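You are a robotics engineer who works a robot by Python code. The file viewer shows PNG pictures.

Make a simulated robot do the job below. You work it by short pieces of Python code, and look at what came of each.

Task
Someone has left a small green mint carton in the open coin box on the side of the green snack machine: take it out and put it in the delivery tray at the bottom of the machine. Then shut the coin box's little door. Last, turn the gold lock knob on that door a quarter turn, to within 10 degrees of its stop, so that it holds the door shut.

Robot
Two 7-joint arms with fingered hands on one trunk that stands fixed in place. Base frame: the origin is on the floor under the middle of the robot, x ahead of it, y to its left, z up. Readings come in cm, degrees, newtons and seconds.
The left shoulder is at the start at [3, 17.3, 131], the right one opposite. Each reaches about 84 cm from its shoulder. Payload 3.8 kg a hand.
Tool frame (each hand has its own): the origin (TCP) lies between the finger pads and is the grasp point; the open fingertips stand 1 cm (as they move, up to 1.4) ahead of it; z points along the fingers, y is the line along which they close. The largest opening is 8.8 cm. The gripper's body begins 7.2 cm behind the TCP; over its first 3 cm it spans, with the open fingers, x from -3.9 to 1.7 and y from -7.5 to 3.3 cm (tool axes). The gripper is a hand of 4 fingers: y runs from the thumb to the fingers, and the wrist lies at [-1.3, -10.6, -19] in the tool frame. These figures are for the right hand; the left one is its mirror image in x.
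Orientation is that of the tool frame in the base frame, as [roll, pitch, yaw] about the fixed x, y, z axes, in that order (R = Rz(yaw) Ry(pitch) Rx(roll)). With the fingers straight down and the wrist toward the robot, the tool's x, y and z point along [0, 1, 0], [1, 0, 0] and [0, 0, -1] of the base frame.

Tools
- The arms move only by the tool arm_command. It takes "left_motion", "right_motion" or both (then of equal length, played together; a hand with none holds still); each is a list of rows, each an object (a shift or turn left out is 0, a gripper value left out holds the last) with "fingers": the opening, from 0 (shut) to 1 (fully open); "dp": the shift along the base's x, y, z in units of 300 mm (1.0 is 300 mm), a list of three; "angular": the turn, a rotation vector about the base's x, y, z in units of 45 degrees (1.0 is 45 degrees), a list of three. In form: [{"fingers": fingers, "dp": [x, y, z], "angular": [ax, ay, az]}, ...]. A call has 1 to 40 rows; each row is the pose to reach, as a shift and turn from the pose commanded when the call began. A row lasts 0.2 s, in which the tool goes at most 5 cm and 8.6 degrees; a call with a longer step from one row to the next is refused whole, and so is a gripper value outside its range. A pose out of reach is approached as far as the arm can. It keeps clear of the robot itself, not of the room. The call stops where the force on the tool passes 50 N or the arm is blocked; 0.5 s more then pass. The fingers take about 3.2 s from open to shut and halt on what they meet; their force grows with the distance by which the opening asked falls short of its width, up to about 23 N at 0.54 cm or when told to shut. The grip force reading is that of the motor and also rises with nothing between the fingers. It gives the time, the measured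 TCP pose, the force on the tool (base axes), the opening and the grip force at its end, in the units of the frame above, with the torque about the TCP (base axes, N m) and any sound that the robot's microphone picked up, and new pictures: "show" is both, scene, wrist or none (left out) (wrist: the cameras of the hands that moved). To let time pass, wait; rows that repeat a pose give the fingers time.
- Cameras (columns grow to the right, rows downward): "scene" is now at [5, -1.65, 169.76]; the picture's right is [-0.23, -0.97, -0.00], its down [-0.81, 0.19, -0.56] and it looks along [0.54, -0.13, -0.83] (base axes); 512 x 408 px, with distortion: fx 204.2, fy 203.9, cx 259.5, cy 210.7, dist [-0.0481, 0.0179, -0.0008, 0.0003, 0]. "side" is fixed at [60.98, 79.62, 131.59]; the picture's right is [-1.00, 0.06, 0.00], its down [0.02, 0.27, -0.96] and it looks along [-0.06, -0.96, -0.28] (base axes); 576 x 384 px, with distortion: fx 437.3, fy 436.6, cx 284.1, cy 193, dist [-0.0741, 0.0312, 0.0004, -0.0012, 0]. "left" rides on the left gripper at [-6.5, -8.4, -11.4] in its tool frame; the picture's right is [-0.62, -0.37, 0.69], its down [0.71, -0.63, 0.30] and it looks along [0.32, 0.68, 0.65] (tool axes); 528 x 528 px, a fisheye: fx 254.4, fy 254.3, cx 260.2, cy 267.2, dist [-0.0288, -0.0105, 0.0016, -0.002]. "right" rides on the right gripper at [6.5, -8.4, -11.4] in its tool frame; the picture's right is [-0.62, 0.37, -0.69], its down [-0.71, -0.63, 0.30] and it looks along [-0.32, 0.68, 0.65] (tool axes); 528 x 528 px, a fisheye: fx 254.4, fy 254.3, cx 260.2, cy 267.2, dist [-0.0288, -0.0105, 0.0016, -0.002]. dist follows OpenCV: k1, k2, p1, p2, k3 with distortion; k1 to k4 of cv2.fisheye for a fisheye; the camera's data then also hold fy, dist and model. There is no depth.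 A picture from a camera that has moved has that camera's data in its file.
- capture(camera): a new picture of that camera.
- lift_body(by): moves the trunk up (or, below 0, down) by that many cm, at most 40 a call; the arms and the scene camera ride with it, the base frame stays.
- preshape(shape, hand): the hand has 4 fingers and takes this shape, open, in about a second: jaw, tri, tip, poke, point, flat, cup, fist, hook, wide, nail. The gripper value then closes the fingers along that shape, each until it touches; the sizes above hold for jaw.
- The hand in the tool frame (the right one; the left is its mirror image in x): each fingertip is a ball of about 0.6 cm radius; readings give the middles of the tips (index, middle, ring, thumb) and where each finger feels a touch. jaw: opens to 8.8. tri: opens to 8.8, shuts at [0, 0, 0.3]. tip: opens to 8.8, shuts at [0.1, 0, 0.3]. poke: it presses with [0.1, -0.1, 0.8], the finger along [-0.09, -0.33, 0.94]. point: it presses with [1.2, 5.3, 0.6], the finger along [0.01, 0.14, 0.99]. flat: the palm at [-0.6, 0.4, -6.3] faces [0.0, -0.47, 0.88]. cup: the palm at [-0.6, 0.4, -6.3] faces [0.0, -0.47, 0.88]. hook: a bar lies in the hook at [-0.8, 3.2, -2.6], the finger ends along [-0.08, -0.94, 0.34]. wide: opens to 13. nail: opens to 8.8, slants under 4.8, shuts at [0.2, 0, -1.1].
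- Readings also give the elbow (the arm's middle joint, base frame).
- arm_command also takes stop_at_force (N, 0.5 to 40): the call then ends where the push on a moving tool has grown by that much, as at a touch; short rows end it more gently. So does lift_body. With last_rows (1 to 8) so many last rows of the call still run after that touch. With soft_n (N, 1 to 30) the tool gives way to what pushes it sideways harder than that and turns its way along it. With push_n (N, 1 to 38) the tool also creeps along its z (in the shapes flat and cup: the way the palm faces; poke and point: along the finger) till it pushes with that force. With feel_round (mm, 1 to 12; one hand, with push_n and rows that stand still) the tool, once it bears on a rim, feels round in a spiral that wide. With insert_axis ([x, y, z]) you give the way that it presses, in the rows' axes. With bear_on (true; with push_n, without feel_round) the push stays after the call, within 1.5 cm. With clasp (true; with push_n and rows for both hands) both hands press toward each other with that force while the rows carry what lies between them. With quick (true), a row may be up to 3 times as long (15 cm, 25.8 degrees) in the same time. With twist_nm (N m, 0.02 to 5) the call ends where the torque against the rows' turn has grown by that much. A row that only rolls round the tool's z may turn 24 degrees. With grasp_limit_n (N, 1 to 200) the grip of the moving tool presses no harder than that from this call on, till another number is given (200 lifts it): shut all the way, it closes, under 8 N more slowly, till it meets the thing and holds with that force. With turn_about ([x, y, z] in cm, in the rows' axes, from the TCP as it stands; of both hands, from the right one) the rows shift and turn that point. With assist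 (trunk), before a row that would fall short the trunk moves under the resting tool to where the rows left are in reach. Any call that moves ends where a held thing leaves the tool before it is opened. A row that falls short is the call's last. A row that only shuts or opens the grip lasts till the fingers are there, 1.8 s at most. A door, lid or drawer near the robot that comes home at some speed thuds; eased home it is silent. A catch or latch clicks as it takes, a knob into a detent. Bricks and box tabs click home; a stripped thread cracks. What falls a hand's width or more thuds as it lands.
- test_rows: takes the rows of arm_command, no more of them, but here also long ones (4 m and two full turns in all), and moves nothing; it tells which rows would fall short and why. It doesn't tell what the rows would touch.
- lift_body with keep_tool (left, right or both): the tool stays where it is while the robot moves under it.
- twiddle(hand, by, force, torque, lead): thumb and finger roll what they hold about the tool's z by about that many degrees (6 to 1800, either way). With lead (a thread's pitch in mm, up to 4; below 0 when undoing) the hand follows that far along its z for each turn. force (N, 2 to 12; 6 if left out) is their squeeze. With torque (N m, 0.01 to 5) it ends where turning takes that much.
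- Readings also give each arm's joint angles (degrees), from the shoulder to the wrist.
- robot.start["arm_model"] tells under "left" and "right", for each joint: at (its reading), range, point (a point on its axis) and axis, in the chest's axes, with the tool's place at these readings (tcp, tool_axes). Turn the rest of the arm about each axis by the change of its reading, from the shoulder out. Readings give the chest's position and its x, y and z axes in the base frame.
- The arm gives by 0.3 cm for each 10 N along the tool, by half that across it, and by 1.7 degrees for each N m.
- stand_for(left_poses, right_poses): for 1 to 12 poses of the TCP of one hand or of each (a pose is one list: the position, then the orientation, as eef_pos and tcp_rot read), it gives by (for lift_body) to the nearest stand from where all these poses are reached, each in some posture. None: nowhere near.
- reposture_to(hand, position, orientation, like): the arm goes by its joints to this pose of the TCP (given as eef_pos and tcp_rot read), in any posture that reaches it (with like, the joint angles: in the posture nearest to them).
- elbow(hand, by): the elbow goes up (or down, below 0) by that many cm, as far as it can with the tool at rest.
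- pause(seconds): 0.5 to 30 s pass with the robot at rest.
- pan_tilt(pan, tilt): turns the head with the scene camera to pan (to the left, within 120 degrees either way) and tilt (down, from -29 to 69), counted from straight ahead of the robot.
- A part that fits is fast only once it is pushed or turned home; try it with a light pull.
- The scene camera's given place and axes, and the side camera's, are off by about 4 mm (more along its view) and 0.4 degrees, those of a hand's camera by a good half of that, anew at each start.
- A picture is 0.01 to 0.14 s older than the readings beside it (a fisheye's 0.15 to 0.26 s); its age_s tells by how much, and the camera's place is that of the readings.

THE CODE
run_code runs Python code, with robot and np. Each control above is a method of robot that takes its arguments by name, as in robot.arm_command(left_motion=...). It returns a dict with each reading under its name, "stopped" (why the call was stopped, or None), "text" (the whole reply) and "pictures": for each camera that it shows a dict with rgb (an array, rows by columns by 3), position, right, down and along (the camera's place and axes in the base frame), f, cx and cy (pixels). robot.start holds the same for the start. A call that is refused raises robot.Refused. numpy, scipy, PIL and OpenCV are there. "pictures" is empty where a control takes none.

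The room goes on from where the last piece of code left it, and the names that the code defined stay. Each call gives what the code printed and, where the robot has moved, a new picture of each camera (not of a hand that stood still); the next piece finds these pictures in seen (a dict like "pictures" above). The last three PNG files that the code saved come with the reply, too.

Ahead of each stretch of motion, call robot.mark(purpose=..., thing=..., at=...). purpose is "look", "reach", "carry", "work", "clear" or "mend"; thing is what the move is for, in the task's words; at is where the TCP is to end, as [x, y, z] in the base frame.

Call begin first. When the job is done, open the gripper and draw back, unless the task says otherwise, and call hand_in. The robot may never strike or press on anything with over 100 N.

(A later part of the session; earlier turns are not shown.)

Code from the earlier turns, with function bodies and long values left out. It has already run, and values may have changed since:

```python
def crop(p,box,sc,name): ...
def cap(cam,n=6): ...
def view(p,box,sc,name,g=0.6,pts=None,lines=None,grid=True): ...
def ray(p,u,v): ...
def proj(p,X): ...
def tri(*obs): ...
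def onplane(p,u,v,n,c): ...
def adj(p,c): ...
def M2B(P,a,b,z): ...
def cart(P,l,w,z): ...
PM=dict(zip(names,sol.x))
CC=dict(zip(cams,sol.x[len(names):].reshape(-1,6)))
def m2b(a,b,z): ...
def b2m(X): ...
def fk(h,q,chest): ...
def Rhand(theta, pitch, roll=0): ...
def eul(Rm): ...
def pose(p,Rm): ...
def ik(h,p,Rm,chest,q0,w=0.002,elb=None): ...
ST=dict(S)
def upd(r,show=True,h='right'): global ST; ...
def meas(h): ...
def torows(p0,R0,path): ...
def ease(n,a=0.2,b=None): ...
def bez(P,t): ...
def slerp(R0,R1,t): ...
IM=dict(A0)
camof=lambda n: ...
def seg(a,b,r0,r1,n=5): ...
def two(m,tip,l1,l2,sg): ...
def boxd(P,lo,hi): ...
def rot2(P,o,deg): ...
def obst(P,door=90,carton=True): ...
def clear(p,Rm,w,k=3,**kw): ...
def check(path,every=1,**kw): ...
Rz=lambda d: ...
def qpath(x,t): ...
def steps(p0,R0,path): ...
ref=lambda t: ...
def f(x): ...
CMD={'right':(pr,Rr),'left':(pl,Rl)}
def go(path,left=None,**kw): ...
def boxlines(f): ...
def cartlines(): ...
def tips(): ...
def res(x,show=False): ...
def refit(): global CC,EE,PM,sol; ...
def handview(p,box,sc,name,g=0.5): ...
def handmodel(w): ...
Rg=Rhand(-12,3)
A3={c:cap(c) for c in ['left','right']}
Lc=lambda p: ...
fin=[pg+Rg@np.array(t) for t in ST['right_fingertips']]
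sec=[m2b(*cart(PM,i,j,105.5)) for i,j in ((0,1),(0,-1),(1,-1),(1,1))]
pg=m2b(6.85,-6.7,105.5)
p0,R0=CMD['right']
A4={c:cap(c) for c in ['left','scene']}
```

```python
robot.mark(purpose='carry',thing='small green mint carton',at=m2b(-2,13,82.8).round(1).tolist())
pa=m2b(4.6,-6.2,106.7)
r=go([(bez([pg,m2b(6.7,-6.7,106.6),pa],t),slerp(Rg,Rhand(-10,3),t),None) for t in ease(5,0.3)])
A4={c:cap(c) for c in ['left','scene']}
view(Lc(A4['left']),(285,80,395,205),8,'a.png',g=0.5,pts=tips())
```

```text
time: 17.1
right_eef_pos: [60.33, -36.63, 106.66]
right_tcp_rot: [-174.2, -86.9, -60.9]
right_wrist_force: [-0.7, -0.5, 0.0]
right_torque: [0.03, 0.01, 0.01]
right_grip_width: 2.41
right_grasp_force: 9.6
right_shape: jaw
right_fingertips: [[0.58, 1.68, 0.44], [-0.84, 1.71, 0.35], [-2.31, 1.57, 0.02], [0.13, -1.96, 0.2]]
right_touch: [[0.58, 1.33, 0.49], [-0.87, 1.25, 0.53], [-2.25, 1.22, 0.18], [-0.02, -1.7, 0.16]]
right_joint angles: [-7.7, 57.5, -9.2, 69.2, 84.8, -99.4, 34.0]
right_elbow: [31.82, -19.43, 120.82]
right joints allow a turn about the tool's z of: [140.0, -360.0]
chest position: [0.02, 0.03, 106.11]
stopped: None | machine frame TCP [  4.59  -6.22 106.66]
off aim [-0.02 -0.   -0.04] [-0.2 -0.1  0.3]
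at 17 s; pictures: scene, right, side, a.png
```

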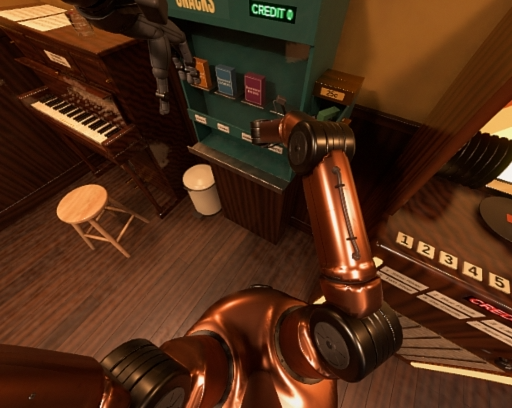

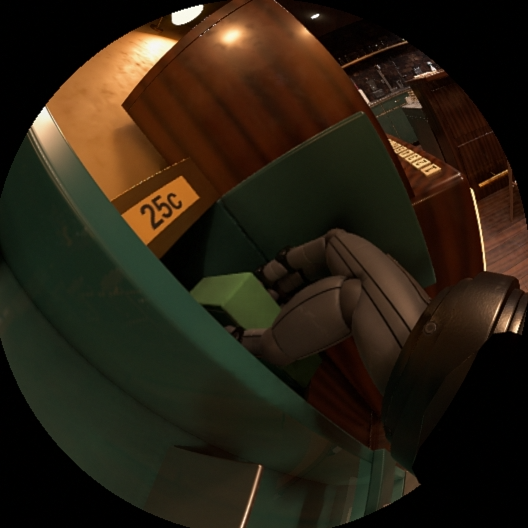

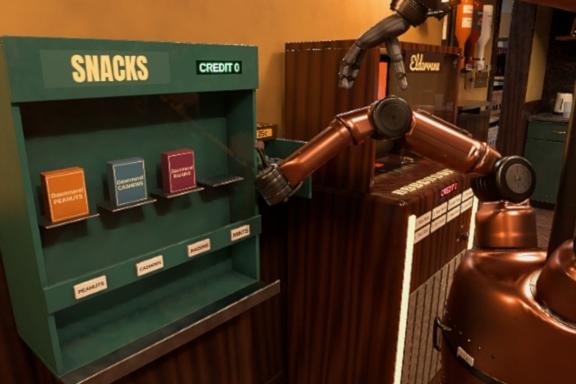

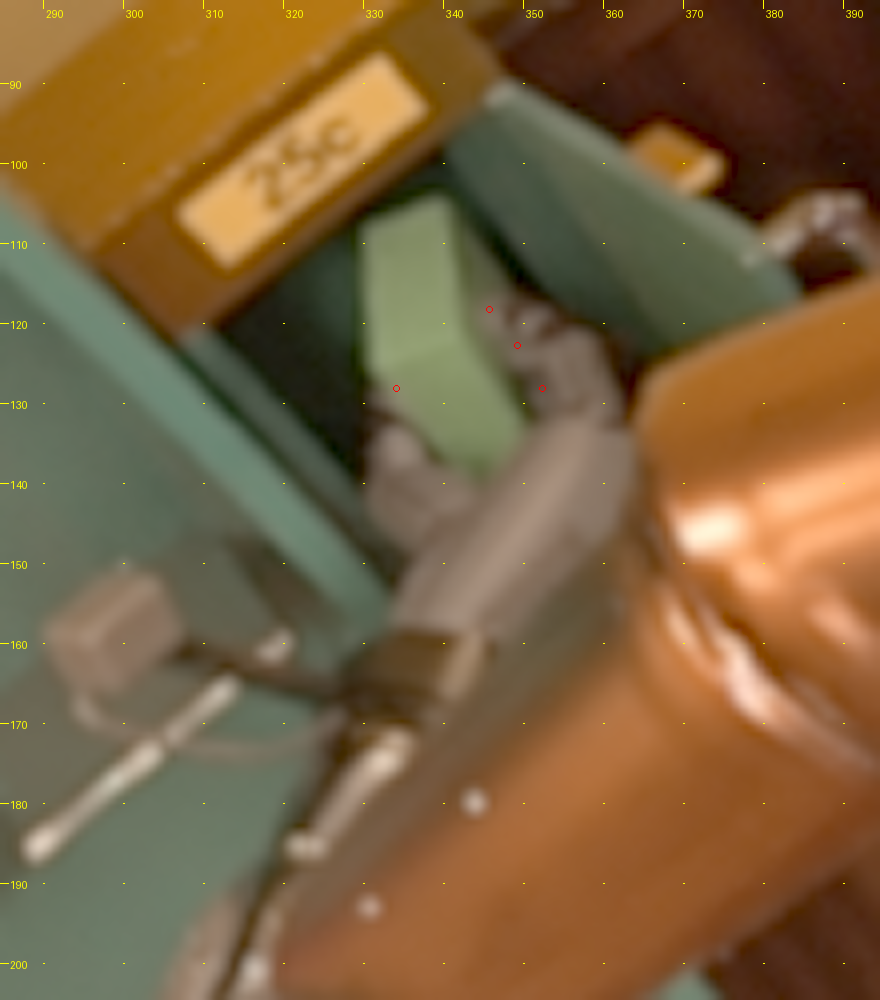

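```python
from scipy.interpolate import CubicSpline, PchipInterpolator
_hm=handmodel
HELD=True
def handmodel(w):
    H=_hm(w)
    if HELD:
        c,s_=np.cos(np.radians(15)),np.sin(np.radians(15))
        H['held']=[(np.array([x,l*s_+y*c,l*c-y*s_]),0.0) for x in np.linspace(-7.1,1.9,5) for l in np.linspace(-1.8,5.4,7) for y in (-1.46,1.46)]
    return H
def spline(keys,n,a=0.2,b=0.2,wr=0.15):
    K=np.array(keys,float); d=np.diff(K,axis=0); u=np.r_[0,np.cumsum(np.sqrt((d[:,:3]**2).sum(1)+(wr**2)*(d[:,3:6]**2).sum(1)))]; u/=u[-1]
    cs=PchipInterpolator(u,K); out=[]
    for t in ease(n,a,b):
        k=cs(min(t,1)); out.append((m2b(*k[:3]),Rhand(*k[3:6]),float(k[6]) if len(k)>6 else None))
    return out
path=spline([(4.6,-6.2,106.7,-10,3,0),(-3,-5,106.7,-2,3,0),(-9.5,-2.5,105,9,3,0),(-10.5,5,97,18,3,0),(-9.7,11,88.8,22,3,0),(-8,12.3,86.6,22,3,0)],20,0.15,0.25)
check(path,1,carton=False); print(steps(*CMD['right'],path))
print(robot.test_rows(right_motion=torows(*CMD['right'],path+[(m2b(-2.6,13,86),Rhand(22,3),None),(m2b(-2.6,13,82.5),Rhand(22,3),None)]))['text'])
```

```text
1 [  4.2  -6.2 106.7] [ -8.  57.  -9.  71.  85. -99.  35.] 0.0 [(1.02, 'held', 'boxF'), (1.48, 'middle', 'door')]
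2 [  2.9  -6.1 106.7] [  -9.   56.   -9.   75.   85. -100.   37.] 0.0 [(1.02, 'held', 'boxF'), (1.48, 'thumb', 'machine')]
3 [  0.9  -5.8 106.7] [ -11.   53.   -8.   81.   85. -100.   40.] 0.0 [(1.02, 'held', 'boxF'), (1.65, 'middle', 'door')]
4 [ -1.5  -5.3 106.7] [ -12.   51.   -7.   88.   84. -101.   44.] 0.0 [(1.35, 'held', 'boxF'), (1.91, 'middle', 'door')]
5 [ -3.8  -4.8 106.7] [ -14.   49.   -6.   94.   84. -102.   47.] 0.0 [(2.25, 'middle', 'door'), (2.67, 'ring', 'door')]
6 [ -6.6  -4.1 106.3] [ -17.   47.   -5.  101.   84. -102.   51.] 0.0 [(3.06, 'middle', 'door'), (3.6, 'index', 'door')]
7 [ -8.8  -3.2 105.5] [ -18.   47.   -4.  105.   83. -102.   54.] 0.0 [(4.02, 'held', 'machine'), (4.72, 'middle', 'door')]
8 [ -9.7  -2.1 104.6] [ -19.   48.   -3.  107.   82. -102.   56.] 0.0 [(4.19, 'held', 'machine'), (4.36, 'held', 'rail')]
9 [-10.   -0.6 103.2] [ -19.   50.   -3.  106.   80. -101.   57.] 0.0 [(3.95, 'held', 'rail'), (4.45, 'held', 'machine')]
10 [-10.3   1.2 101.3] [ -19.   54.   -3.  104.   79. -100.   58.] 0.0 [(4.12, 'held', 'rail'), (4.77, 'held', 'machine')]
11 [-10.4   3.1  99.3] [ -19.   58.   -3.  100.   78. -100.   58.] 0.0 [(4.15, 'held', 'rail'), (4.91, 'held', 'machine')]
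12 [-10.5   4.8  97.2] [-19.  62.  -3.  97.  77. -99.  58.] 0.0 [(4.07, 'held', 'rail'), (4.95, 'held', 'machine')]
13 [-10.5   6.4  95.3] [-19.  66.  -3.  93.  76. -98.  58.] 0.0 [(3.9, 'held', 'rail'), (4.89, 'held', 'machine')]
14 [-10.3   7.9  93.3] [-19.  70.  -3.  89.  75. -97.  58.] 0.0 [(3.64, 'held', 'rail'), (4.74, 'held', 'machine')]
15 [-10.1   9.4  91.2] [-19.  74.  -3.  84.  74. -96.  57.] 0.0 [(3.4, 'held', 'rail'), (4.5, 'held', 'machine')]
16 [-9.8 10.6 89.5] [-18.  78.  -4.  79.  73. -95.  56.] 0.0 [(3.11, 'held', 'rail'), (4.21, 'held', 'lip')]
17 [-9.4 11.4 88.2] [-18.  81.  -4.  74.  73. -94.  55.] 0.0 [(2.7, 'held', 'rail'), (2.91, 'held', 'lip')]
18 [-8.7 11.9 87.3] [-17.  83.  -4.  70.  72. -93.  53.] 0.0 [(2.04, 'held', 'rail'), (2.09, 'held', 'lip')]
19 [-8.2 12.2 86.8] [-17.  85.  -4.  68.  72. -93.  53.] 0.0 [(1.57, 'held', 'lip'), (1.8, 'held', 'rail')]
20 [-8.  12.3 86.6] [-17.  85.  -5.  67.  72. -93.  52.] 0.0 [(1.42, 'held', 'lip'), (1.79, 'held', 'rail')]
[2.84 3.96]
every row is in reach
right fingertips at the last pose, as now bent (base frame): [[68.4, -19.6, 83.0], [68.3, -19.6, 81.7], [68.1, -19.4, 80.3], [69.7, -16.1, 82.7]]
at 17 s; pictures: scene, side
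```

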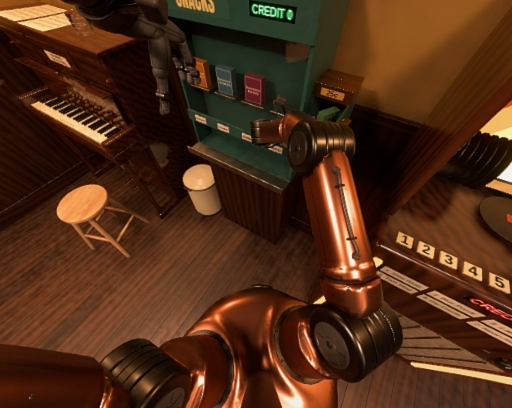

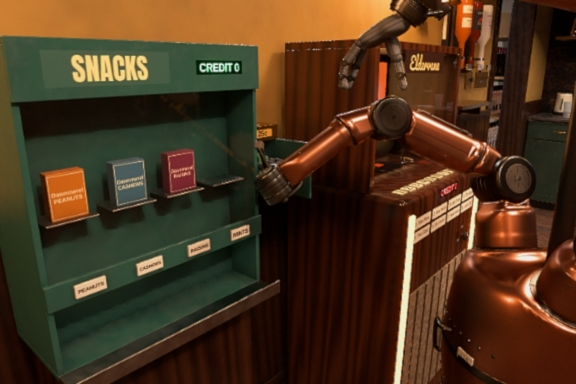

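```python
robot.mark(purpose='carry',thing='small green mint carton',at=m2b(-2.6,13,82.8).round(1).tolist())
r=go(path)
A5={c:cap(c) for c in ['left','side','right']}
def heldlines():
    p,Rm=meas('right'); c,s_=np.cos(np.radians(15)),np.sin(np.radians(15)); Rp=Rhand(0,3).T@Rhand(0,0)
    def f(i,j,k):
        l=[-1.8,5.4][i]; y=[-1.46,1.46][j]; x=[-7.08,1.86][k]; return p+Rm@Rp@[x,l*s_+y*c-0.2,l*c-y*s_]
    return boxlines(f)
env=[(m2b(PM['la'],0,PM['lz']),m2b(PM['la'],30,PM['lz'])),(m2b(PM['ma'],0,PM['rz0']),m2b(PM['ma'],30,PM['rz0'])),(m2b(0,0,PM['tz']),m2b(0,30,PM['tz']))]
view(adj(A5['side'],CC['side']),(170,210,370,350),5,'a.png',lines=heldlines()+env)
view(adj(A5['right'],CC['right']),(0,100,428,528),2.5,'b.png',lines=heldlines()+env)
```

```text
time: 21.5
right_eef_pos: [64.49, -14.56, 86.61]
right_tcp_rot: [-177.4, -87.1, -25.7]
right_wrist_force: [0.6, 0.5, 0.3]
right_torque: [-0.01, -0.01, 0.03]
right_grip_width: 2.34
right_grasp_force: 9.3
right_shape: jaw
right_fingertips: [[0.58, 1.68, 0.44], [-0.84, 1.71, 0.35], [-2.31, 1.57, 0.02], [-0.02, -2.11, 0.28]]
right_touch: [[0.5, 1.26, 0.55], [-0.95, 1.29, 0.49], [-2.28, 1.22, 0.21], [-0.02, -1.68, 0.2]]
right_joint angles: [-16.9, 84.8, -5.0, 67.6, 72.6, -92.5, 52.6]
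right_elbow: [33.95, -8.74, 108.48]
right joints allow a turn about the tool's z of: [190.0, -330.0]
chest position: [0.01, 0.05, 106.11]
stopped: None | machine frame TCP [-8.03 12.37 86.61]
off aim [0.03 0.07 0.01] [-0.2  0.1  0.1]
at 22 s; pictures: scene, right, side, a.png, b.png
```

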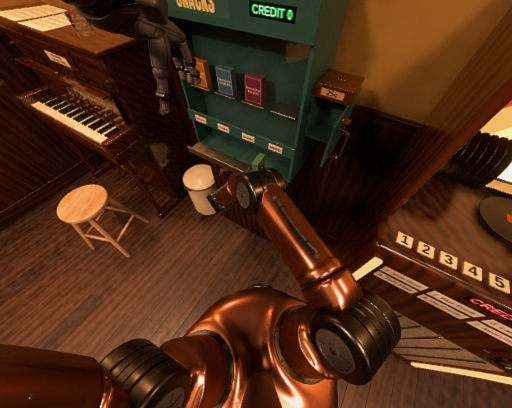

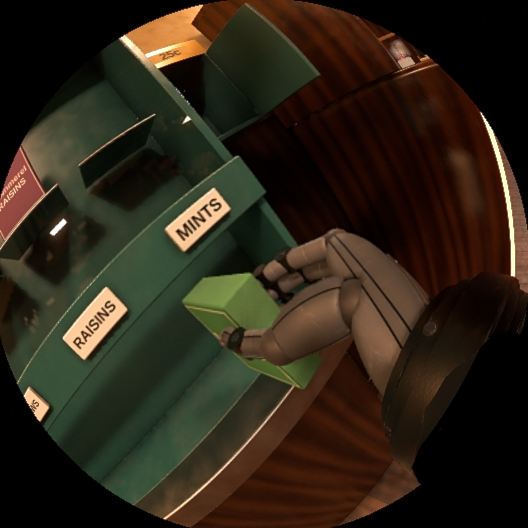

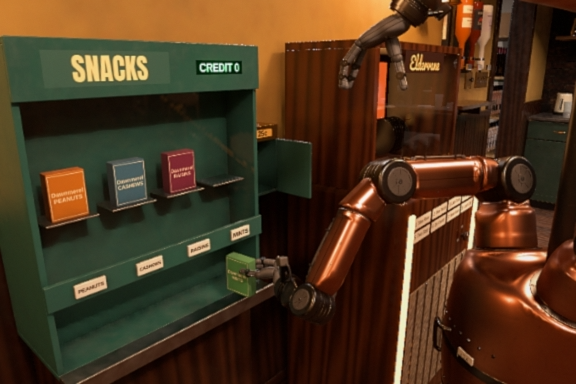

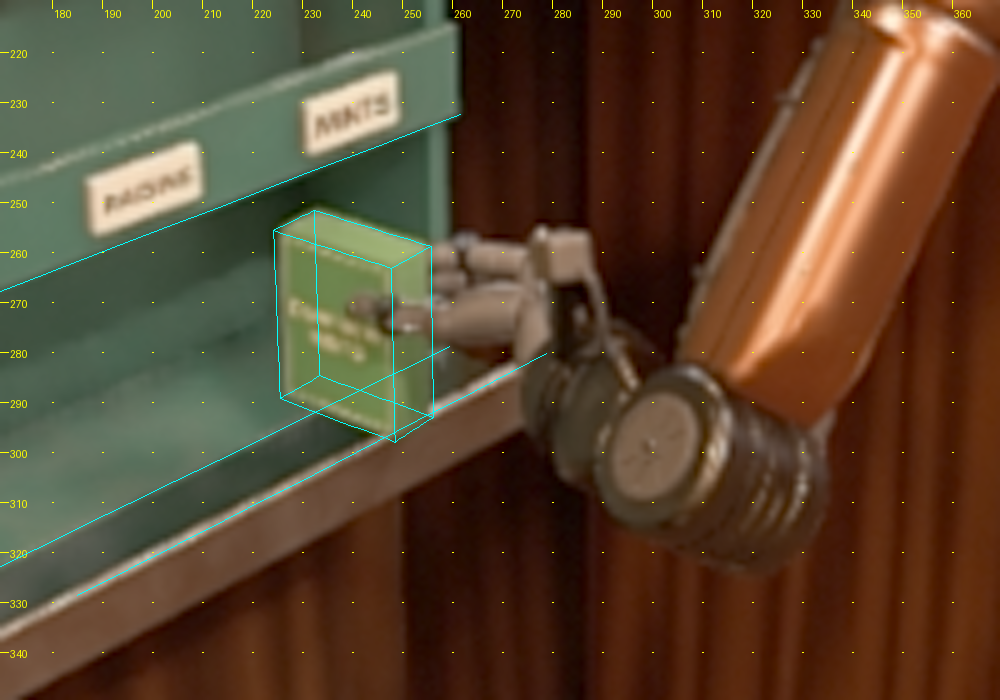

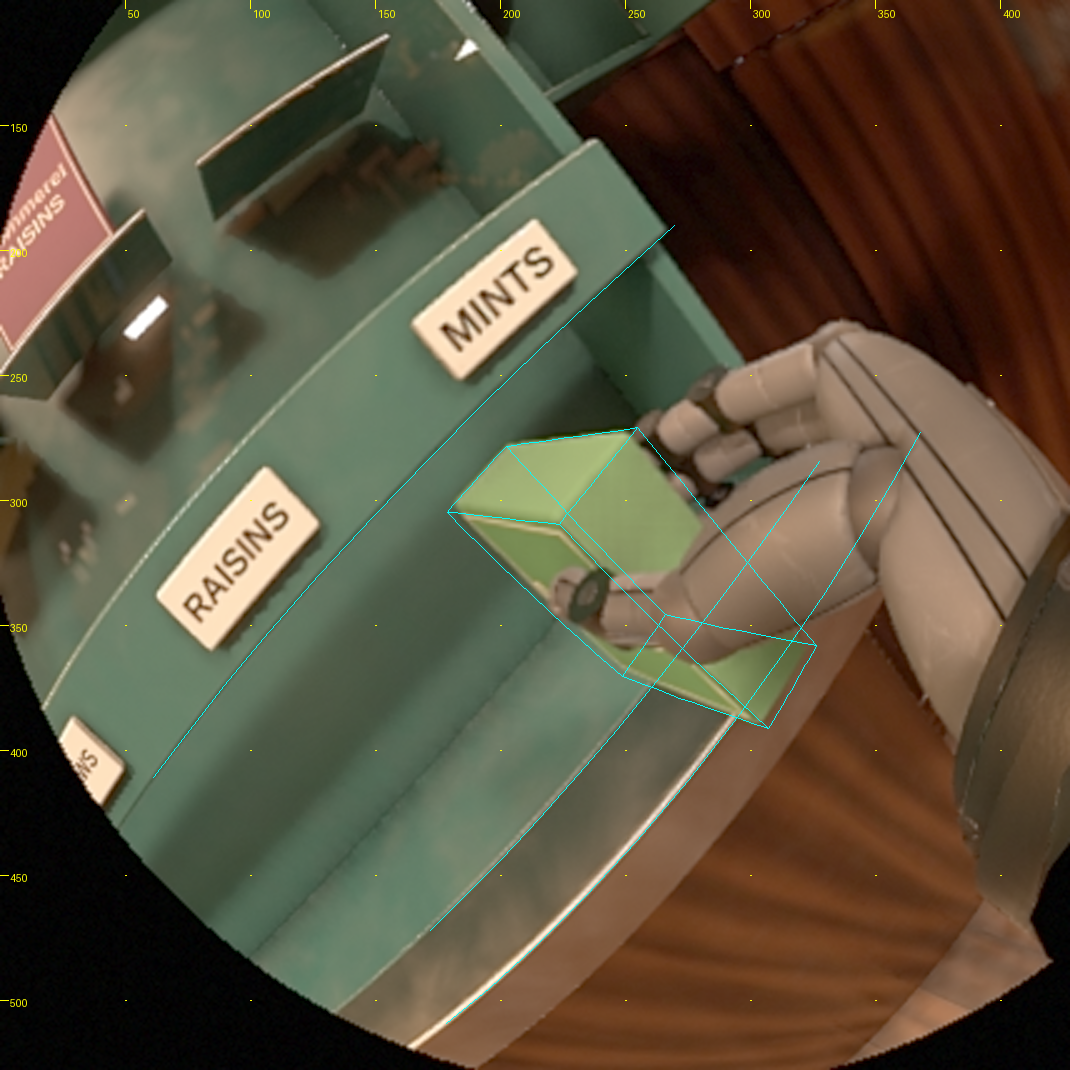

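```python
Rt=Rhand(22,3); p0,R0=CMD['right']
pb=m2b(-2.6,13,83.7)
path=[(bez([p0,m2b(-4,12.8,86.4),m2b(-2.6,13,86.4),pb],t),Rt,None) for t in ease(7,0.25,0.35)]
check(path,1,carton=False)
r=go(path)
if not r['stopped']:
    r=go([(m2b(-2.6,13,z),Rt,None) for z in np.arange(83.5,82.35,-0.16)],stop_at_force=2.5)
A5={c:cap(c) for c in ['side','right']}
view(adj(A5['side'],CC['side']),(170,230,320,340),7,'a.png')
view(adj(A5['right'],CC['right']),(150,230,400,480),4,'b.png')
```

```text
1 [-7.3 12.4 86.6] [-16.  86.  -5.  66.  72. -91.  52.] 0.0 [(1.43, 'held', 'lip'), (1.43, 'held', 'rail')]
2 [-5.6 12.6 86.5] [-15.  87.  -6.  62.  71. -90.  50.] 0.0 [(1.34, 'held', 'rail'), (1.4, 'held', 'lip')]
3 [-4.2 12.8 86.2] [-14.  88.  -6.  58.  71. -88.  48.] 0.0 [(1.31, 'held', 'lip'), (1.52, 'held', 'rail')]
4 [-3.2 12.9 85.7] [-13.  90.  -7.  55.  70. -87.  46.] 0.0 [(1.63, 'held', 'lip'), (1.95, 'held', 'rail')]
5 [-2.7 13.  84.8] [-12.  92.  -7.  51.  70. -86.  45.] 0.0 [(1.74, 'held', 'tray'), (1.97, 'held', 'lip')]
6 [-2.6 13.  84. ] [-12.  93.  -7.  49.  70. -85.  45.] 0.0 [(0.94, 'held', 'tray'), (2.09, 'held', 'lip')]
7 [-2.6 13.  83.7] [-12.  94.  -7.  49.  70. -85.  45.] 0.0 [(0.62, 'held', 'tray'), (2.09, 'held', 'lip')]
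time: 23.4
right_eef_pos: [68.66, -17.91, 83.65]
right_tcp_rot: [-179.4, -87.1, -23.7]
right_wrist_force: [0.2, 0.2, 0.6]
right_torque: [-0.02, 0.02, -0.01]
right_grip_width: 2.34
right_grasp_force: 9.6
right_shape: jaw
right_fingertips: [[0.58, 1.68, 0.44], [-0.84, 1.71, 0.35], [-2.31, 1.57, 0.02], [-0.02, -2.11, 0.28]]
right_touch: [[0.46, 1.27, 0.46], [-0.88, 1.34, 0.54], [-2.31, 1.19, 0.22], [0.05, -1.62, 0.2]]
right_joint angles: [-11.7, 93.2, -6.9, 49.9, 70.0, -85.9, 45.6]
right_elbow: [34.74, -10.01, 102.78]
right joints allow a turn about the tool's z of: [180.0, -330.0]
chest position: [0.01, 0.04, 106.11]
stopped: None | machine frame TCP [-2.71 12.93 83.65]
off aim [-0.13  0.03 -0.05] [-0.3  0.1  0. ]
time: 25.4
right_eef_pos: [68.69, -17.83, 82.87]
right_tcp_rot: [-179.8, -87.1, -23.1]
right_wrist_force: [-0.5, -0.3, -0.3]
right_torque: [-0.05, -0.02, 0.0]
right_grip_width: 2.38
right_grasp_force: 10.1
right_shape: jaw
right_fingertips: [[0.37, 1.72, 0.41], [-0.84, 1.71, 0.35], [-2.25, 1.45, 0.12], [0.09, -2.11, 0.31]]
right_touch: [[0.4, 1.44, 0.5], [-0.93, 1.24, 0.42], [-2.22, 1.1, 0.35], [-0.05, -1.73, 0.12]]
right_joint angles: [-11.3, 95.2, -6.9, 47.0, 69.9, -85.6, 44.8]
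right_elbow: [34.13, -9.71, 101.88]
right joints allow a turn about the tool's z of: [180.0, -330.0]
chest position: [-0.0, 0.05, 106.11]
stopped in row 8 (right hand): the force on the tool changed by as much as was asked; the commanded pose now lies on the row's line, as far along as the tool got
stopped: stopped in row 8 (right hand): the force on the tool changed by as much as was asked; the commanded pose now lies on the row's line, as far along as the tool got | machine frame TCP [-2.75 13.01 82.87]
off aim [-0.1   0.11  0.49] [-0.1  0.1  0. ]
at 25 s; pictures: scene, right, side, a.png, b.png
```

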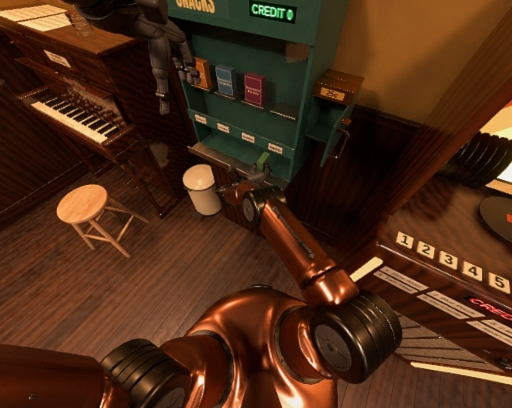

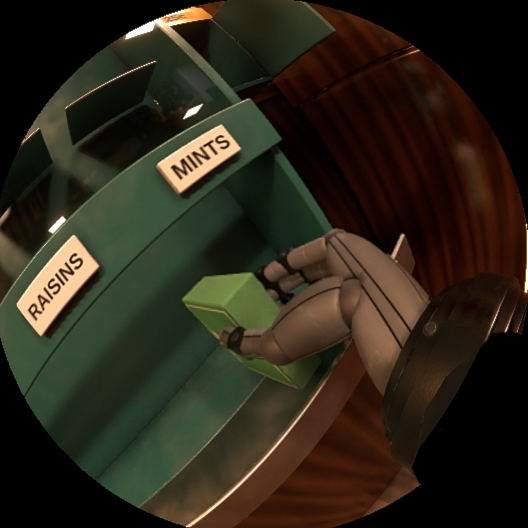

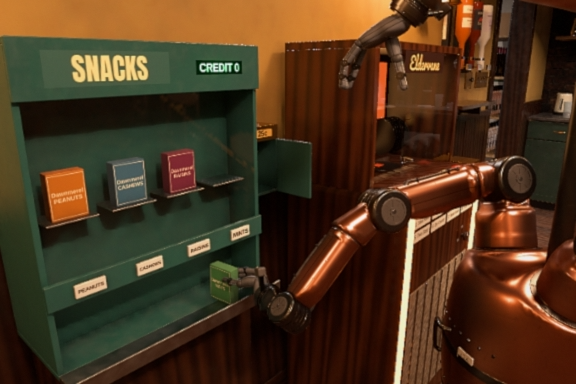

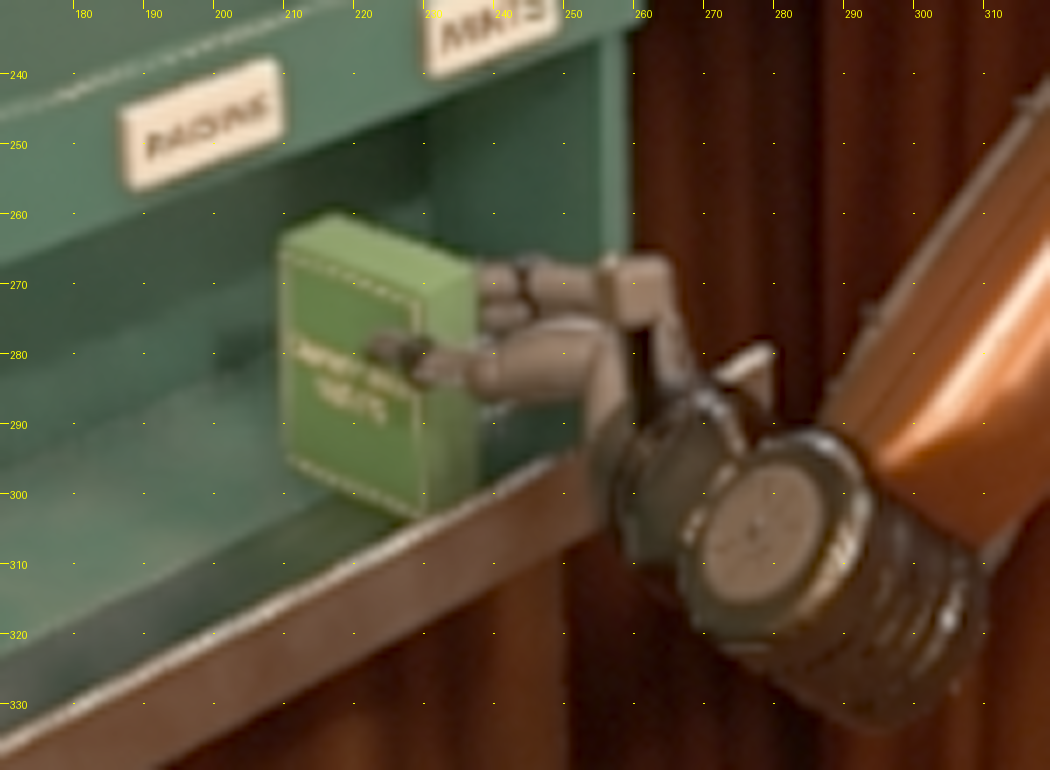

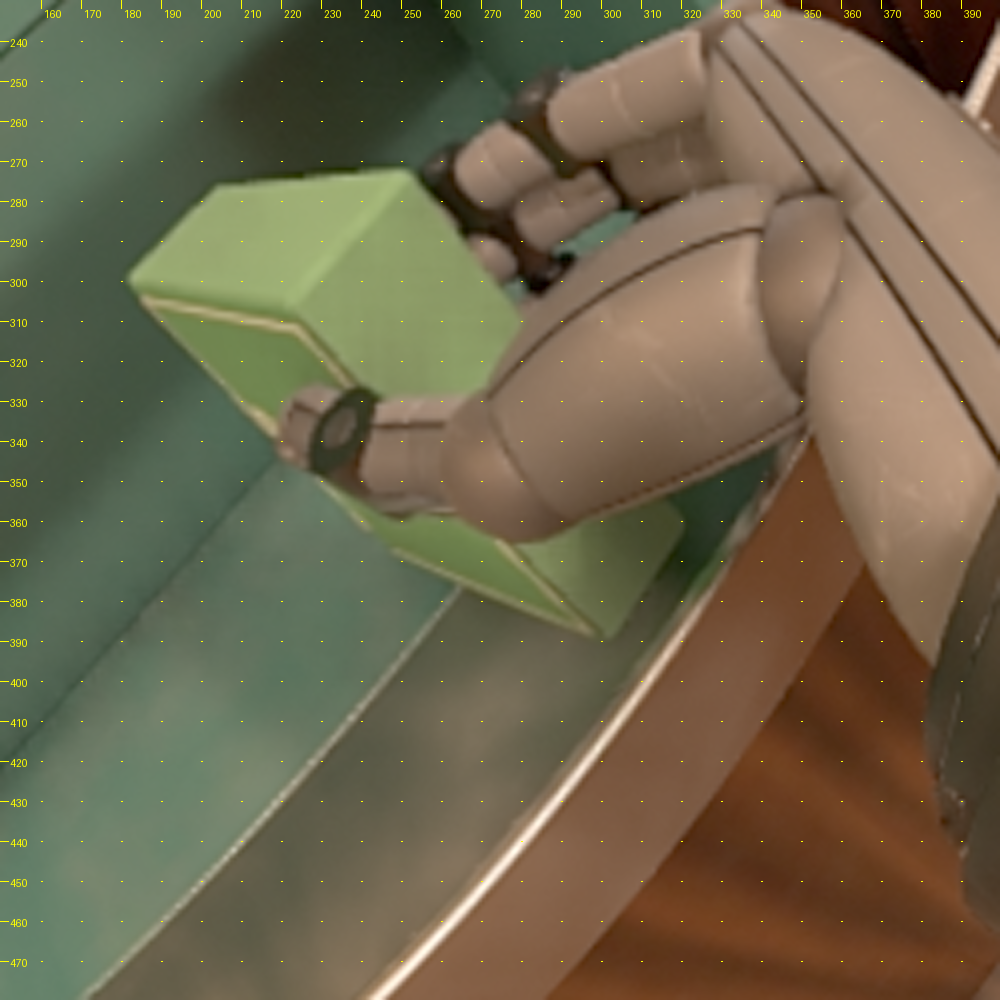

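```python
PC={n:adj(IM[n],CC[camof(n)]+EE.get(n,0)) for n in IM}
def t2(name,*o):
    x,e=tri(*[(PC[n],u,v) for n,u,v in o]); print(name,b2m(x).round(2),e); return b2m(x)
t2('door hinge top',('scene1',347.8,105.8),('left2',347.8,90.3),('left',440,95.5),('right2',171.5,217.5),('right1',388,200.5))
t2('post top base',('scene1',336.5,129.8),('right1',345.5,190.5),('right',215.5,259))
t2('post bot base',('scene1',328,155),('right1',286.5,219.5),('right',190.5,276))
t2('knob outer near',('scene1',347,124.7),('right1',366.5,212),('right',234.5,272),('left',466.5,125),('left2',375.3,100))
t2('knob outer far',('scene1',350.7,120),('right1',374,216.5),('right',247.3,272.3),('left',461,112.7),('left2',367.5,95))
# vertical bar of the handle: intersect view planes
A_=[];b_=[]
for n,u,v in [('left',484,160),('left',484.6,172),('right',203,287.7),('right1',325,232.3),('right1',312,237.5),('scene1',341.6,149),('scene',321.7,197),('left2',397.5,118.5)]:
    o,d=ray(PC[n],u,v); om=b2m(o); dm=b2m(o+d)-om; nn=np.array([-dm[1],dm[0]]); nn/=np.linalg.norm(nn); A_.append(nn); b_.append(nn@om[:2])
BAR=np.linalg.lstsq(np.array(A_),np.array(b_),rcond=None)[0]; print('bar',BAR,(np.array(A_)@BAR-b_).round(2))
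HELD=False
c0=b2m(CMD['right'][0]); zd=np.array([np.cos(np.radians(60)),np.sin(np.radians(60))])
pre=BAR-zd*3.2
path=spline([(*c0,22,3,0,.52),(-8,12.2,84.2,22,3,0,.52),(-13,6,91,28,4,0,.5),(-14,-7,102,42,5,0,.42),(-12,-16,106,55,6,0,.38),(-8,-19.8,106.4,60,6,0,.38),(*pre,106.3,60,6,0,.38)],22,0.2,0.25)
check(path,1,carton=False); print(steps(*CMD['right'],path))
print(robot.test_rows(right_motion=torows(*CMD['right'],path))['text'])
```

```text
door hinge top [  4.59 -12.33 112.68] [[0.4, -0.0], [-0.1, 0.1], [-0.2, 0.1], [0.3, 0.2], [0.1, -0.4]]
post top base [ -4.12 -12.52 109.74] [[-0.5, -0.2], [0.3, -0.4], [-0.0, 1.1]]
post bot base [ -4.26 -12.66 100.79] [[-0.1, -0.7], [0.4, 2.0], [-1.0, -0.5]]
knob outer near [ -0.83 -14.71 110.34] [[0.7, -0.2], [0.2, -0.3], [-0.2, 0.1], [0.2, 0.9], [-0.6, 0.2]]
knob outer far [  1.99 -14.76 110.48] [[0.2, -0.6], [1.0, 0.6], [-0.6, 0.6], [-0.1, 0.9], [-0.3, 0.3]]
bar [ -4.15141266 -16.12489612] [ 0.06  0.04  0.04  0.05 -0.03 -0.11 -0.01 -0.04]
1 [-3.1 13.  82.9] [-12.  95.  -7.  48.  70. -86.  45.] 0.0 [(1.46, 'ring', 'lip'), (1.81, 'palm', 'lip')]
2 [-4.3 12.9 83.1] [-13.  94.  -6.  52.  70. -87.  47.] 0.0 [(1.69, 'ring', 'lip'), (2.64, 'palm', 'lip')]
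3 [-6.  12.7 83.5] [-14.  92.  -6.  57.  71. -90.  50.] 0.0 [(2.15, 'ring', 'lip'), (3.78, 'middle', 'lip')]
4 [-8.  12.2 84.2] [-16.  89.  -5.  64.  72. -92.  53.] 0.0 [(3.17, 'ring', 'lip'), (4.61, 'middle', 'lip')]
5 [-9.9 11.  85.7] [-17.  84.  -4.  74.  72. -94.  57.] 0.0 [(4.94, 'ring', 'lip'), (6.23, 'middle', 'lip')]
6 [-11.6   9.2  87.7] [-19.  78.  -4.  86.  72. -96.  62.] 0.0 [(7.42, 'ring', 'lip'), (8.42, 'index', 'rail')]
7 [-12.7   7.   90. ] [-19.  71.  -4.  97.  71. -96.  66.] 0.0 [(9.37, 'index', 'rail'), (9.46, 'middle', 'rail')]
8 [-13.2   5.   92. ] [-20.  66.  -4. 106.  69. -96.  69.] 0.0 [(9.74, 'index', 'rail'), (9.82, 'middle', 'rail')]
9 [-13.4   2.9  94. ] [-20.  60.  -5. 114.  67. -96.  71.] 0.0 [(9.96, 'index', 'rail'), (10.05, 'middle', 'rail')]
10 [-13.7   0.7  96.1] [-20.  54.  -6. 122.  64. -96.  73.] 0.0 [(8.76, 'middle', 'door'), (9.05, 'index', 'door')]
11 [-13.8  -1.7  98.2] [-19.  49.  -7. 129.  60. -95.  74.] 0.0 [(6.89, 'middle', 'door'), (7.42, 'index', 'door')]
12 [-14.  -4. 100.] [-19.  42.  -8. 136.  56. -95.  75.] 0.0 [(5.57, 'middle', 'door'), (6.1, 'index', 'door')]
13 [-14.   -6.5 101.7] [-18.  36. -10. 143.  50. -94.  75.] 0.0 [(4.71, 'middle', 'door'), (4.96, 'index', 'door')]
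14 [-13.9  -9.1 103.2] [-17.  31. -14. 147.  43. -92.  74.] 0.9 [(3.83, 'index', 'door'), (3.89, 'middle', 'door')]
15 [-13.4 -11.8 104.6] [-15.  26. -17. 147.  37. -87.  71.] 3.2 [(3.15, 'index', 'door'), (3.26, 'middle', 'door')]
16 [-12.6 -14.5 105.6] [ -2.  16. -14. 147.  21. -77.  67.] 4.7 [(3.7, 'index', 'door'), (3.85, 'middle', 'door')]
17 [-11.5 -17.  106.1] [ 20.   8.  -9. 147.  -7. -66.  72.] 4.5 [(4.19, 'index', 'handle'), (4.31, 'middle', 'handle')]
18 [ -9.7 -19.1 106.3] [ 32.   6.  -6. 147. -19. -66.  77.] 2.8 [(3.69, 'index', 'handle'), (3.84, 'middle', 'handle')]
19 [ -8.  -19.8 106.4] [ 35.   6.  -4. 147. -20. -67.  77.] 1.3 [(3.54, 'index', 'handle'), (3.68, 'middle', 'handle')]
20 [ -6.8 -19.5 106.4] [ 35.   7.  -3. 147. -16. -68.  75.] 0.2 [(3.09, 'index', 'handle'), (3.22, 'middle', 'handle')]
21 [ -6.  -19.1 106.3] [ 34.   8.  -2. 146. -15. -68.  75.] 0.0 [(2.65, 'index', 'handle'), (2.77, 'middle', 'handle')]
22 [ -5.8 -18.9 106.3] [ 34.   9.  -2. 145. -15. -67.  75.] 0.0 [(2.47, 'index', 'handle'), (2.51, 'thumb', 'handle')]
[3.29 4.11]
right hand would fall short: row 14, 15, 16, 17, 18, 19, 20, 21, 22 (row 14: joint 4 at its end (1 is at the shoulder); short by 1.2 cm and 1.0 degrees; another posture of the arm reaches the last pose; with assist the robot looks for a place from which the rows are in reach)
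right fingertips at the last pose, as now bent (base frame): [[44.9, -39.9, 106.7], [44.7, -40.0, 105.4], [44.3, -39.9, 104.0], [43.8, -36.3, 106.4]]
at 25 s; pictures: scene, side
```

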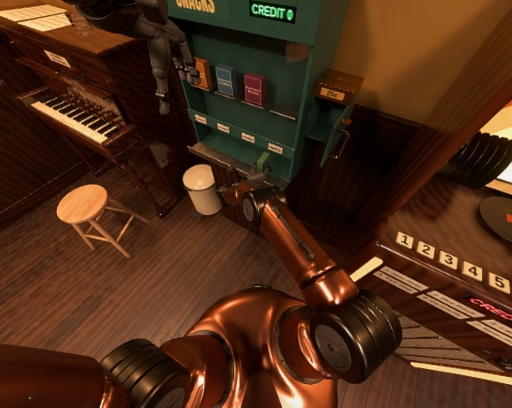

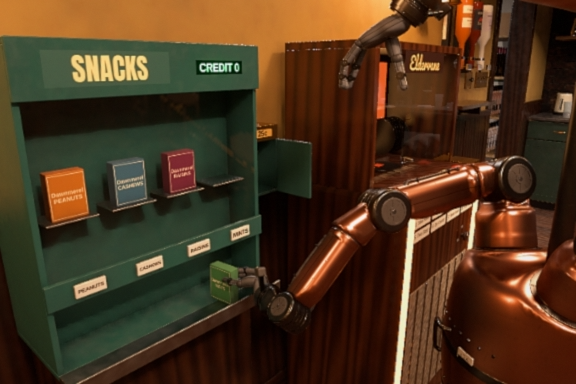

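```python
HINGE=np.array([4.3,-12.4])
def barat(deg):  # deg = how far the door has been shut
    s=np.radians(-deg); d=BAR-HINGE; return HINGE+[d[0]*np.cos(s)-d[1]*np.sin(s),d[0]*np.sin(s)+d[1]*np.cos(s)]
for TH in (50,55):
    zd=np.array([np.cos(np.radians(TH)),np.sin(np.radians(TH))]); pre=BAR-zd*2.4
    path=spline([(*c0,22,3,0,.52),(-8,12.2,84.2,22,3,0,.52),(-11.5,6,91,22,3,0,.45),(-12.3,-5,100,22,3,0,.32),(-11.8,-13,104,26,3,0,.3),(-9,-17.6,105.7,38,3,0,.3),(*pre,106.3,TH,3,0,.3)],22,0.2,0.25)
    arc=[(m2b(*barat(d),106.3),Rhand(TH+(-8-TH)*d/89,3),0.1) for d in np.linspace(0,89,7)]
    check(path+arc,1,carton=False); print(steps(*CMD['right'],path))
    print(robot.test_rows(right_motion=torows(*CMD['right'],path+arc))['text'])
```

```text
1 [-3.1 13.  82.9] [-12.  95.  -7.  48.  70. -86.  45.] 0.0 [(1.45, 'ring', 'lip'), (1.8, 'palm', 'lip')]
2 [-4.2 12.9 83. ] [-13.  94.  -6.  51.  70. -87.  47.] 0.0 [(1.65, 'ring', 'lip'), (2.6, 'palm', 'lip')]
3 [-6.  12.7 83.4] [-14.  92.  -6.  57.  71. -89.  50.] 0.0 [(2.08, 'ring', 'lip'), (3.71, 'middle', 'lip')]
4 [-7.8 12.3 84.1] [-16.  89.  -5.  63.  72. -92.  53.] 0.0 [(3.03, 'ring', 'lip'), (4.48, 'middle', 'lip')]
5 [-9.3 11.2 85.4] [-17.  85.  -4.  71.  72. -94.  56.] 0.0 [(4.6, 'ring', 'lip'), (5.94, 'middle', 'lip')]
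6 [-10.4   9.4  87.5] [-18.  80.  -4.  80.  73. -96.  60.] 0.0 [(6.87, 'ring', 'lip'), (7.46, 'index', 'rail')]
7 [-11.2   7.2  89.8] [-18.  74.  -4.  90.  74. -97.  63.] 0.0 [(8.17, 'index', 'rail'), (8.26, 'middle', 'rail')]
8 [-11.6   5.2  91.7] [-19.  69.  -4.  97.  74. -98.  65.] 0.0 [(8.58, 'index', 'rail'), (8.65, 'middle', 'rail')]
9 [-11.9   3.2  93.6] [-19.  64.  -4. 104.  74. -98.  67.] 0.0 [(8.88, 'index', 'rail'), (8.95, 'middle', 'rail')]
10 [-12.1   1.   95.5] [-19.  60.  -4. 110.  74. -99.  68.] 0.0 [(9.21, 'middle', 'door'), (9.25, 'middle', 'rail')]
11 [-12.2  -1.2  97.3] [-19.  55.  -4. 116.  73. -99.  70.] 0.0 [(7.3, 'middle', 'door'), (7.78, 'index', 'door')]
12 [-12.3  -3.5  99. ] [-18.  50.  -5. 121.  73. -99.  71.] 0.0 [(5.88, 'middle', 'door'), (6.37, 'index', 'door')]
13 [-12.3  -5.9 100.5] [-18.  46.  -6. 127.  72. -99.  72.] 0.0 [(4.69, 'middle', 'door'), (4.87, 'index', 'door')]
14 [-12.2  -8.4 101.9] [-17.  41.  -7. 132.  69. -98.  73.] 0.0 [(3.29, 'index', 'door'), (3.34, 'middle', 'door')]
15 [-12.  -11.  103.1] [-16.  36.  -8. 138.  65. -97.  73.] 0.0 [(2.65, 'index', 'door'), (2.72, 'middle', 'door')]
16 [-11.7 -13.4 104.2] [-14.  31. -11. 144.  59. -96.  74.] 0.0 [(3.27, 'index', 'door'), (3.34, 'middle', 'door')]
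17 [-10.6 -16.1 105.1] [-11.  25. -15. 147.  48. -93.  74.] 0.8 [(3.62, 'thumb', 'door'), (4.03, 'index', 'handle')]
18 [ -9.2 -17.5 105.6] [ -7.  22. -18. 147.  36. -88.  73.] 1.7 [(3.09, 'index', 'handle'), (3.16, 'middle', 'handle')]
19 [ -7.9 -17.8 106. ] [ -1.  18. -20. 147.  23. -84.  72.] 1.5 [(2.19, 'index', 'handle'), (2.26, 'middle', 'handle')]
20 [ -6.7 -17.9 106.2] [  3.  16. -21. 147.  12. -80.  73.] 0.7 [(1.72, 'index', 'handle'), (1.78, 'middle', 'handle')]
21 [ -6.  -18.  106.3] [  5.  14. -22. 147.   6. -78.  74.] 0.0 [(1.63, 'index', 'handle'), (1.69, 'middle', 'handle')]
22 [ -5.7 -18.  106.3] [  6.  14. -22. 147.   4. -78.  75.] 0.0 [(1.6, 'index', 'handle'), (1.66, 'middle', 'handle')]
23 [ -4.2 -16.1 106.3] [  4.  17. -21. 142.   7. -76.  74.] 0.0 [(-0.4, 'thumb', 'handle'), (-0.23, 'ring', 'handle')]
24 [ -4.8 -13.8 106.3] [ -3.  21. -16. 140.  29. -81.  69.] 0.0 [(-1.18, 'middle', 'handle'), (-1.17, 'index', 'handle')]
25 [ -4.9 -11.5 106.3] [ -8.  27. -11. 133.  47. -86.  64.] 0.0 [(-0.9, 'middle', 'handle'), (-0.89, 'middle', 'door')]
26 [ -4.3  -9.1 106.3] [-10.  34.  -8. 123.  62. -90.  59.] 0.0 [(-1.09, 'index', 'door'), (-1.05, 'ring', 'door')]
27 [ -3.2  -7.  106.3] [-11.  41.  -6. 110.  72. -94.  53.] 0.0 [(0.18, 'middle', 'door'), (0.32, 'ring', 'door')]
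28 [ -1.6  -5.3 106.3] [-11.  48.  -6.  94.  80. -99.  46.] 0.0 [(2.35, 'middle', 'door'), (2.65, 'middle', 'handle')]
29 [  0.4  -4.  106.3] [ -10.   56.   -6.   76.   85. -104.   38.] 0.0 [(1.38, 'thumb', 'machine'), (3.57, 'thumb', 'boxL')]
[3.21 5.74]
right hand would fall short: row 17, 18, 19, 20, 21, 22 (row 17: joint 4 at its end (1 is at the shoulder); short by 1.4 cm and 2.0 degrees; another posture of the arm reaches the last pose; with assist the robot looks for a place from which the rows are in reach)
right fingertips at the last pose, as now bent (base frame): [[57.8, -33.6, 106.7], [57.7, -33.4, 105.4], [57.7, -33.1, 104.0], [60.8, -31.2, 106.4]]
1 [-3.1 13.  82.9] [-12.  95.  -7.  48.  70. -86.  45.] 0.0 [(1.45, 'ring', 'lip'), (1.8, 'palm', 'lip')]
2 [-4.3 12.9 83. ] [-13.  94.  -6.  51.  70. -87.  47.] 0.0 [(1.66, 'ring', 'lip'), (2.62, 'palm', 'lip')]
3 [-6.  12.7 83.4] [-14.  92.  -6.  57.  71. -89.  50.] 0.0 [(2.09, 'ring', 'lip'), (3.72, 'middle', 'lip')]
4 [-7.8 12.3 84.1] [-16.  89.  -5.  63.  72. -92.  53.] 0.0 [(3.05, 'ring', 'lip'), (4.5, 'middle', 'lip')]
5 [-9.3 11.2 85.5] [-17.  85.  -4.  71.  72. -94.  56.] 0.0 [(4.66, 'ring', 'lip'), (6.0, 'middle', 'lip')]
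6 [-10.5   9.3  87.6] [-18.  79.  -4.  81.  73. -96.  60.] 0.0 [(6.97, 'ring', 'lip'), (7.49, 'index', 'rail')]
7 [-11.3   7.1  89.9] [-18.  74.  -4.  90.  74. -97.  63.] 0.0 [(8.2, 'index', 'rail'), (8.28, 'middle', 'rail')]
8 [-11.6   5.1  91.9] [-19.  69.  -4.  97.  74. -98.  65.] 0.0 [(8.6, 'index', 'rail'), (8.67, 'middle', 'rail')]
9 [-11.9   3.   93.8] [-19.  64.  -4. 104.  74. -98.  67.] 0.0 [(8.9, 'index', 'rail'), (8.97, 'middle', 'rail')]
10 [-12.1   0.8  95.7] [-19.  59.  -4. 110.  74. -99.  69.] 0.0 [(9.03, 'middle', 'door'), (9.25, 'index', 'door')]
11 [-12.2  -1.4  97.5] [-19.  54.  -5. 116.  73. -99.  70.] 0.0 [(7.13, 'middle', 'door'), (7.63, 'index', 'door')]
12 [-12.3  -3.8  99.2] [-18.  50.  -5. 122.  73. -99.  71.] 0.0 [(5.75, 'middle', 'door'), (6.21, 'index', 'door')]
13 [-12.3  -6.2 100.7] [-18.  45.  -6. 127.  71. -99.  72.] 0.0 [(4.54, 'middle', 'door'), (4.68, 'index', 'door')]
14 [-12.2  -8.8 102.1] [-17.  40.  -7. 133.  69. -98.  73.] 0.0 [(3.13, 'index', 'door'), (3.18, 'middle', 'door')]
15 [-12.  -11.4 103.3] [-16.  35.  -9. 139.  64. -97.  74.] 0.0 [(2.65, 'index', 'door'), (2.72, 'middle', 'door')]
16 [-11.6 -13.8 104.3] [-14.  30. -11. 144.  58. -96.  74.] 0.0 [(3.46, 'index', 'door'), (3.53, 'middle', 'door')]
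17 [-10.3 -16.5 105.2] [-11.  25. -16. 147.  46. -92.  73.] 1.0 [(3.57, 'thumb', 'door'), (3.8, 'index', 'handle')]
18 [ -8.9 -17.6 105.7] [ -6.  21. -19. 147.  33. -87.  72.] 1.7 [(2.86, 'index', 'handle'), (2.93, 'middle', 'handle')]
19 [ -7.6 -17.9 106. ] [  1.  17. -20. 147.  17. -82.  73.] 1.4 [(2.03, 'index', 'handle'), (2.1, 'middle', 'handle')]
20 [ -6.5 -18.1 106.2] [  7.  14. -21. 147.   4. -78.  75.] 0.5 [(1.7, 'index', 'handle'), (1.76, 'middle', 'handle')]
21 [ -5.8 -18.1 106.3] [  9.  13. -23. 146.  -3. -76.  77.] 0.0 [(1.61, 'index', 'handle'), (1.67, 'middle', 'handle')]
22 [ -5.5 -18.1 106.3] [  9.  13. -23. 146.  -5. -75.  77.] 0.0 [(1.57, 'index', 'handle'), (1.63, 'middle', 'handle')]
23 [ -4.2 -16.1 106.3] [  8.  16. -22. 142.  -2. -73.  77.] 0.0 [(-0.33, 'thumb', 'handle'), (-0.19, 'ring', 'handle')]
24 [ -4.8 -13.8 106.3] [ -0.  20. -17. 141.  22. -79.  70.] 0.0 [(-1.15, 'middle', 'handle'), (-1.08, 'index', 'handle')]
25 [ -4.9 -11.5 106.3] [ -6.  26. -12. 135.  43. -85.  65.] 0.0 [(-0.99, 'middle', 'handle'), (-0.89, 'index', 'handle')]
26 [ -4.3  -9.1 106.3] [ -9.  33.  -8. 125.  59. -89.  60.] 0.0 [(-1.12, 'index', 'door'), (-0.99, 'ring', 'door')]
27 [ -3.2  -7.  106.3] [-11.  40.  -6. 111.  70. -94.  54.] 0.0 [(0.06, 'middle', 'door'), (0.18, 'ring', 'door')]
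28 [ -1.6  -5.3 106.3] [-11.  48.  -5.  95.  79. -99.  47.] 0.0 [(2.32, 'middle', 'door'), (2.62, 'middle', 'handle')]
29 [  0.4  -4.  106.3] [ -10.   56.   -5.   76.   84. -104.   38.] 0.0 [(1.38, 'thumb', 'machine'), (3.57, 'thumb', 'boxL')]
[3.24 6.22]
right hand would fall short: row 17, 18, 19, 20, 21, 22, 23 (row 17: joint 4 at its end (1 is at the shoulder); short by 1.8 cm and 3.0 degrees; another posture of the arm reaches the last pose; with assist the robot looks for a place from which the rows are in reach)
right fingertips at the last pose, as now bent (base frame): [[57.8, -33.6, 106.7], [57.7, -33.4, 105.4], [57.7, -33.1, 104.0], [60.8, -31.2, 106.4]]
at 25 s; pictures: scene, side
```

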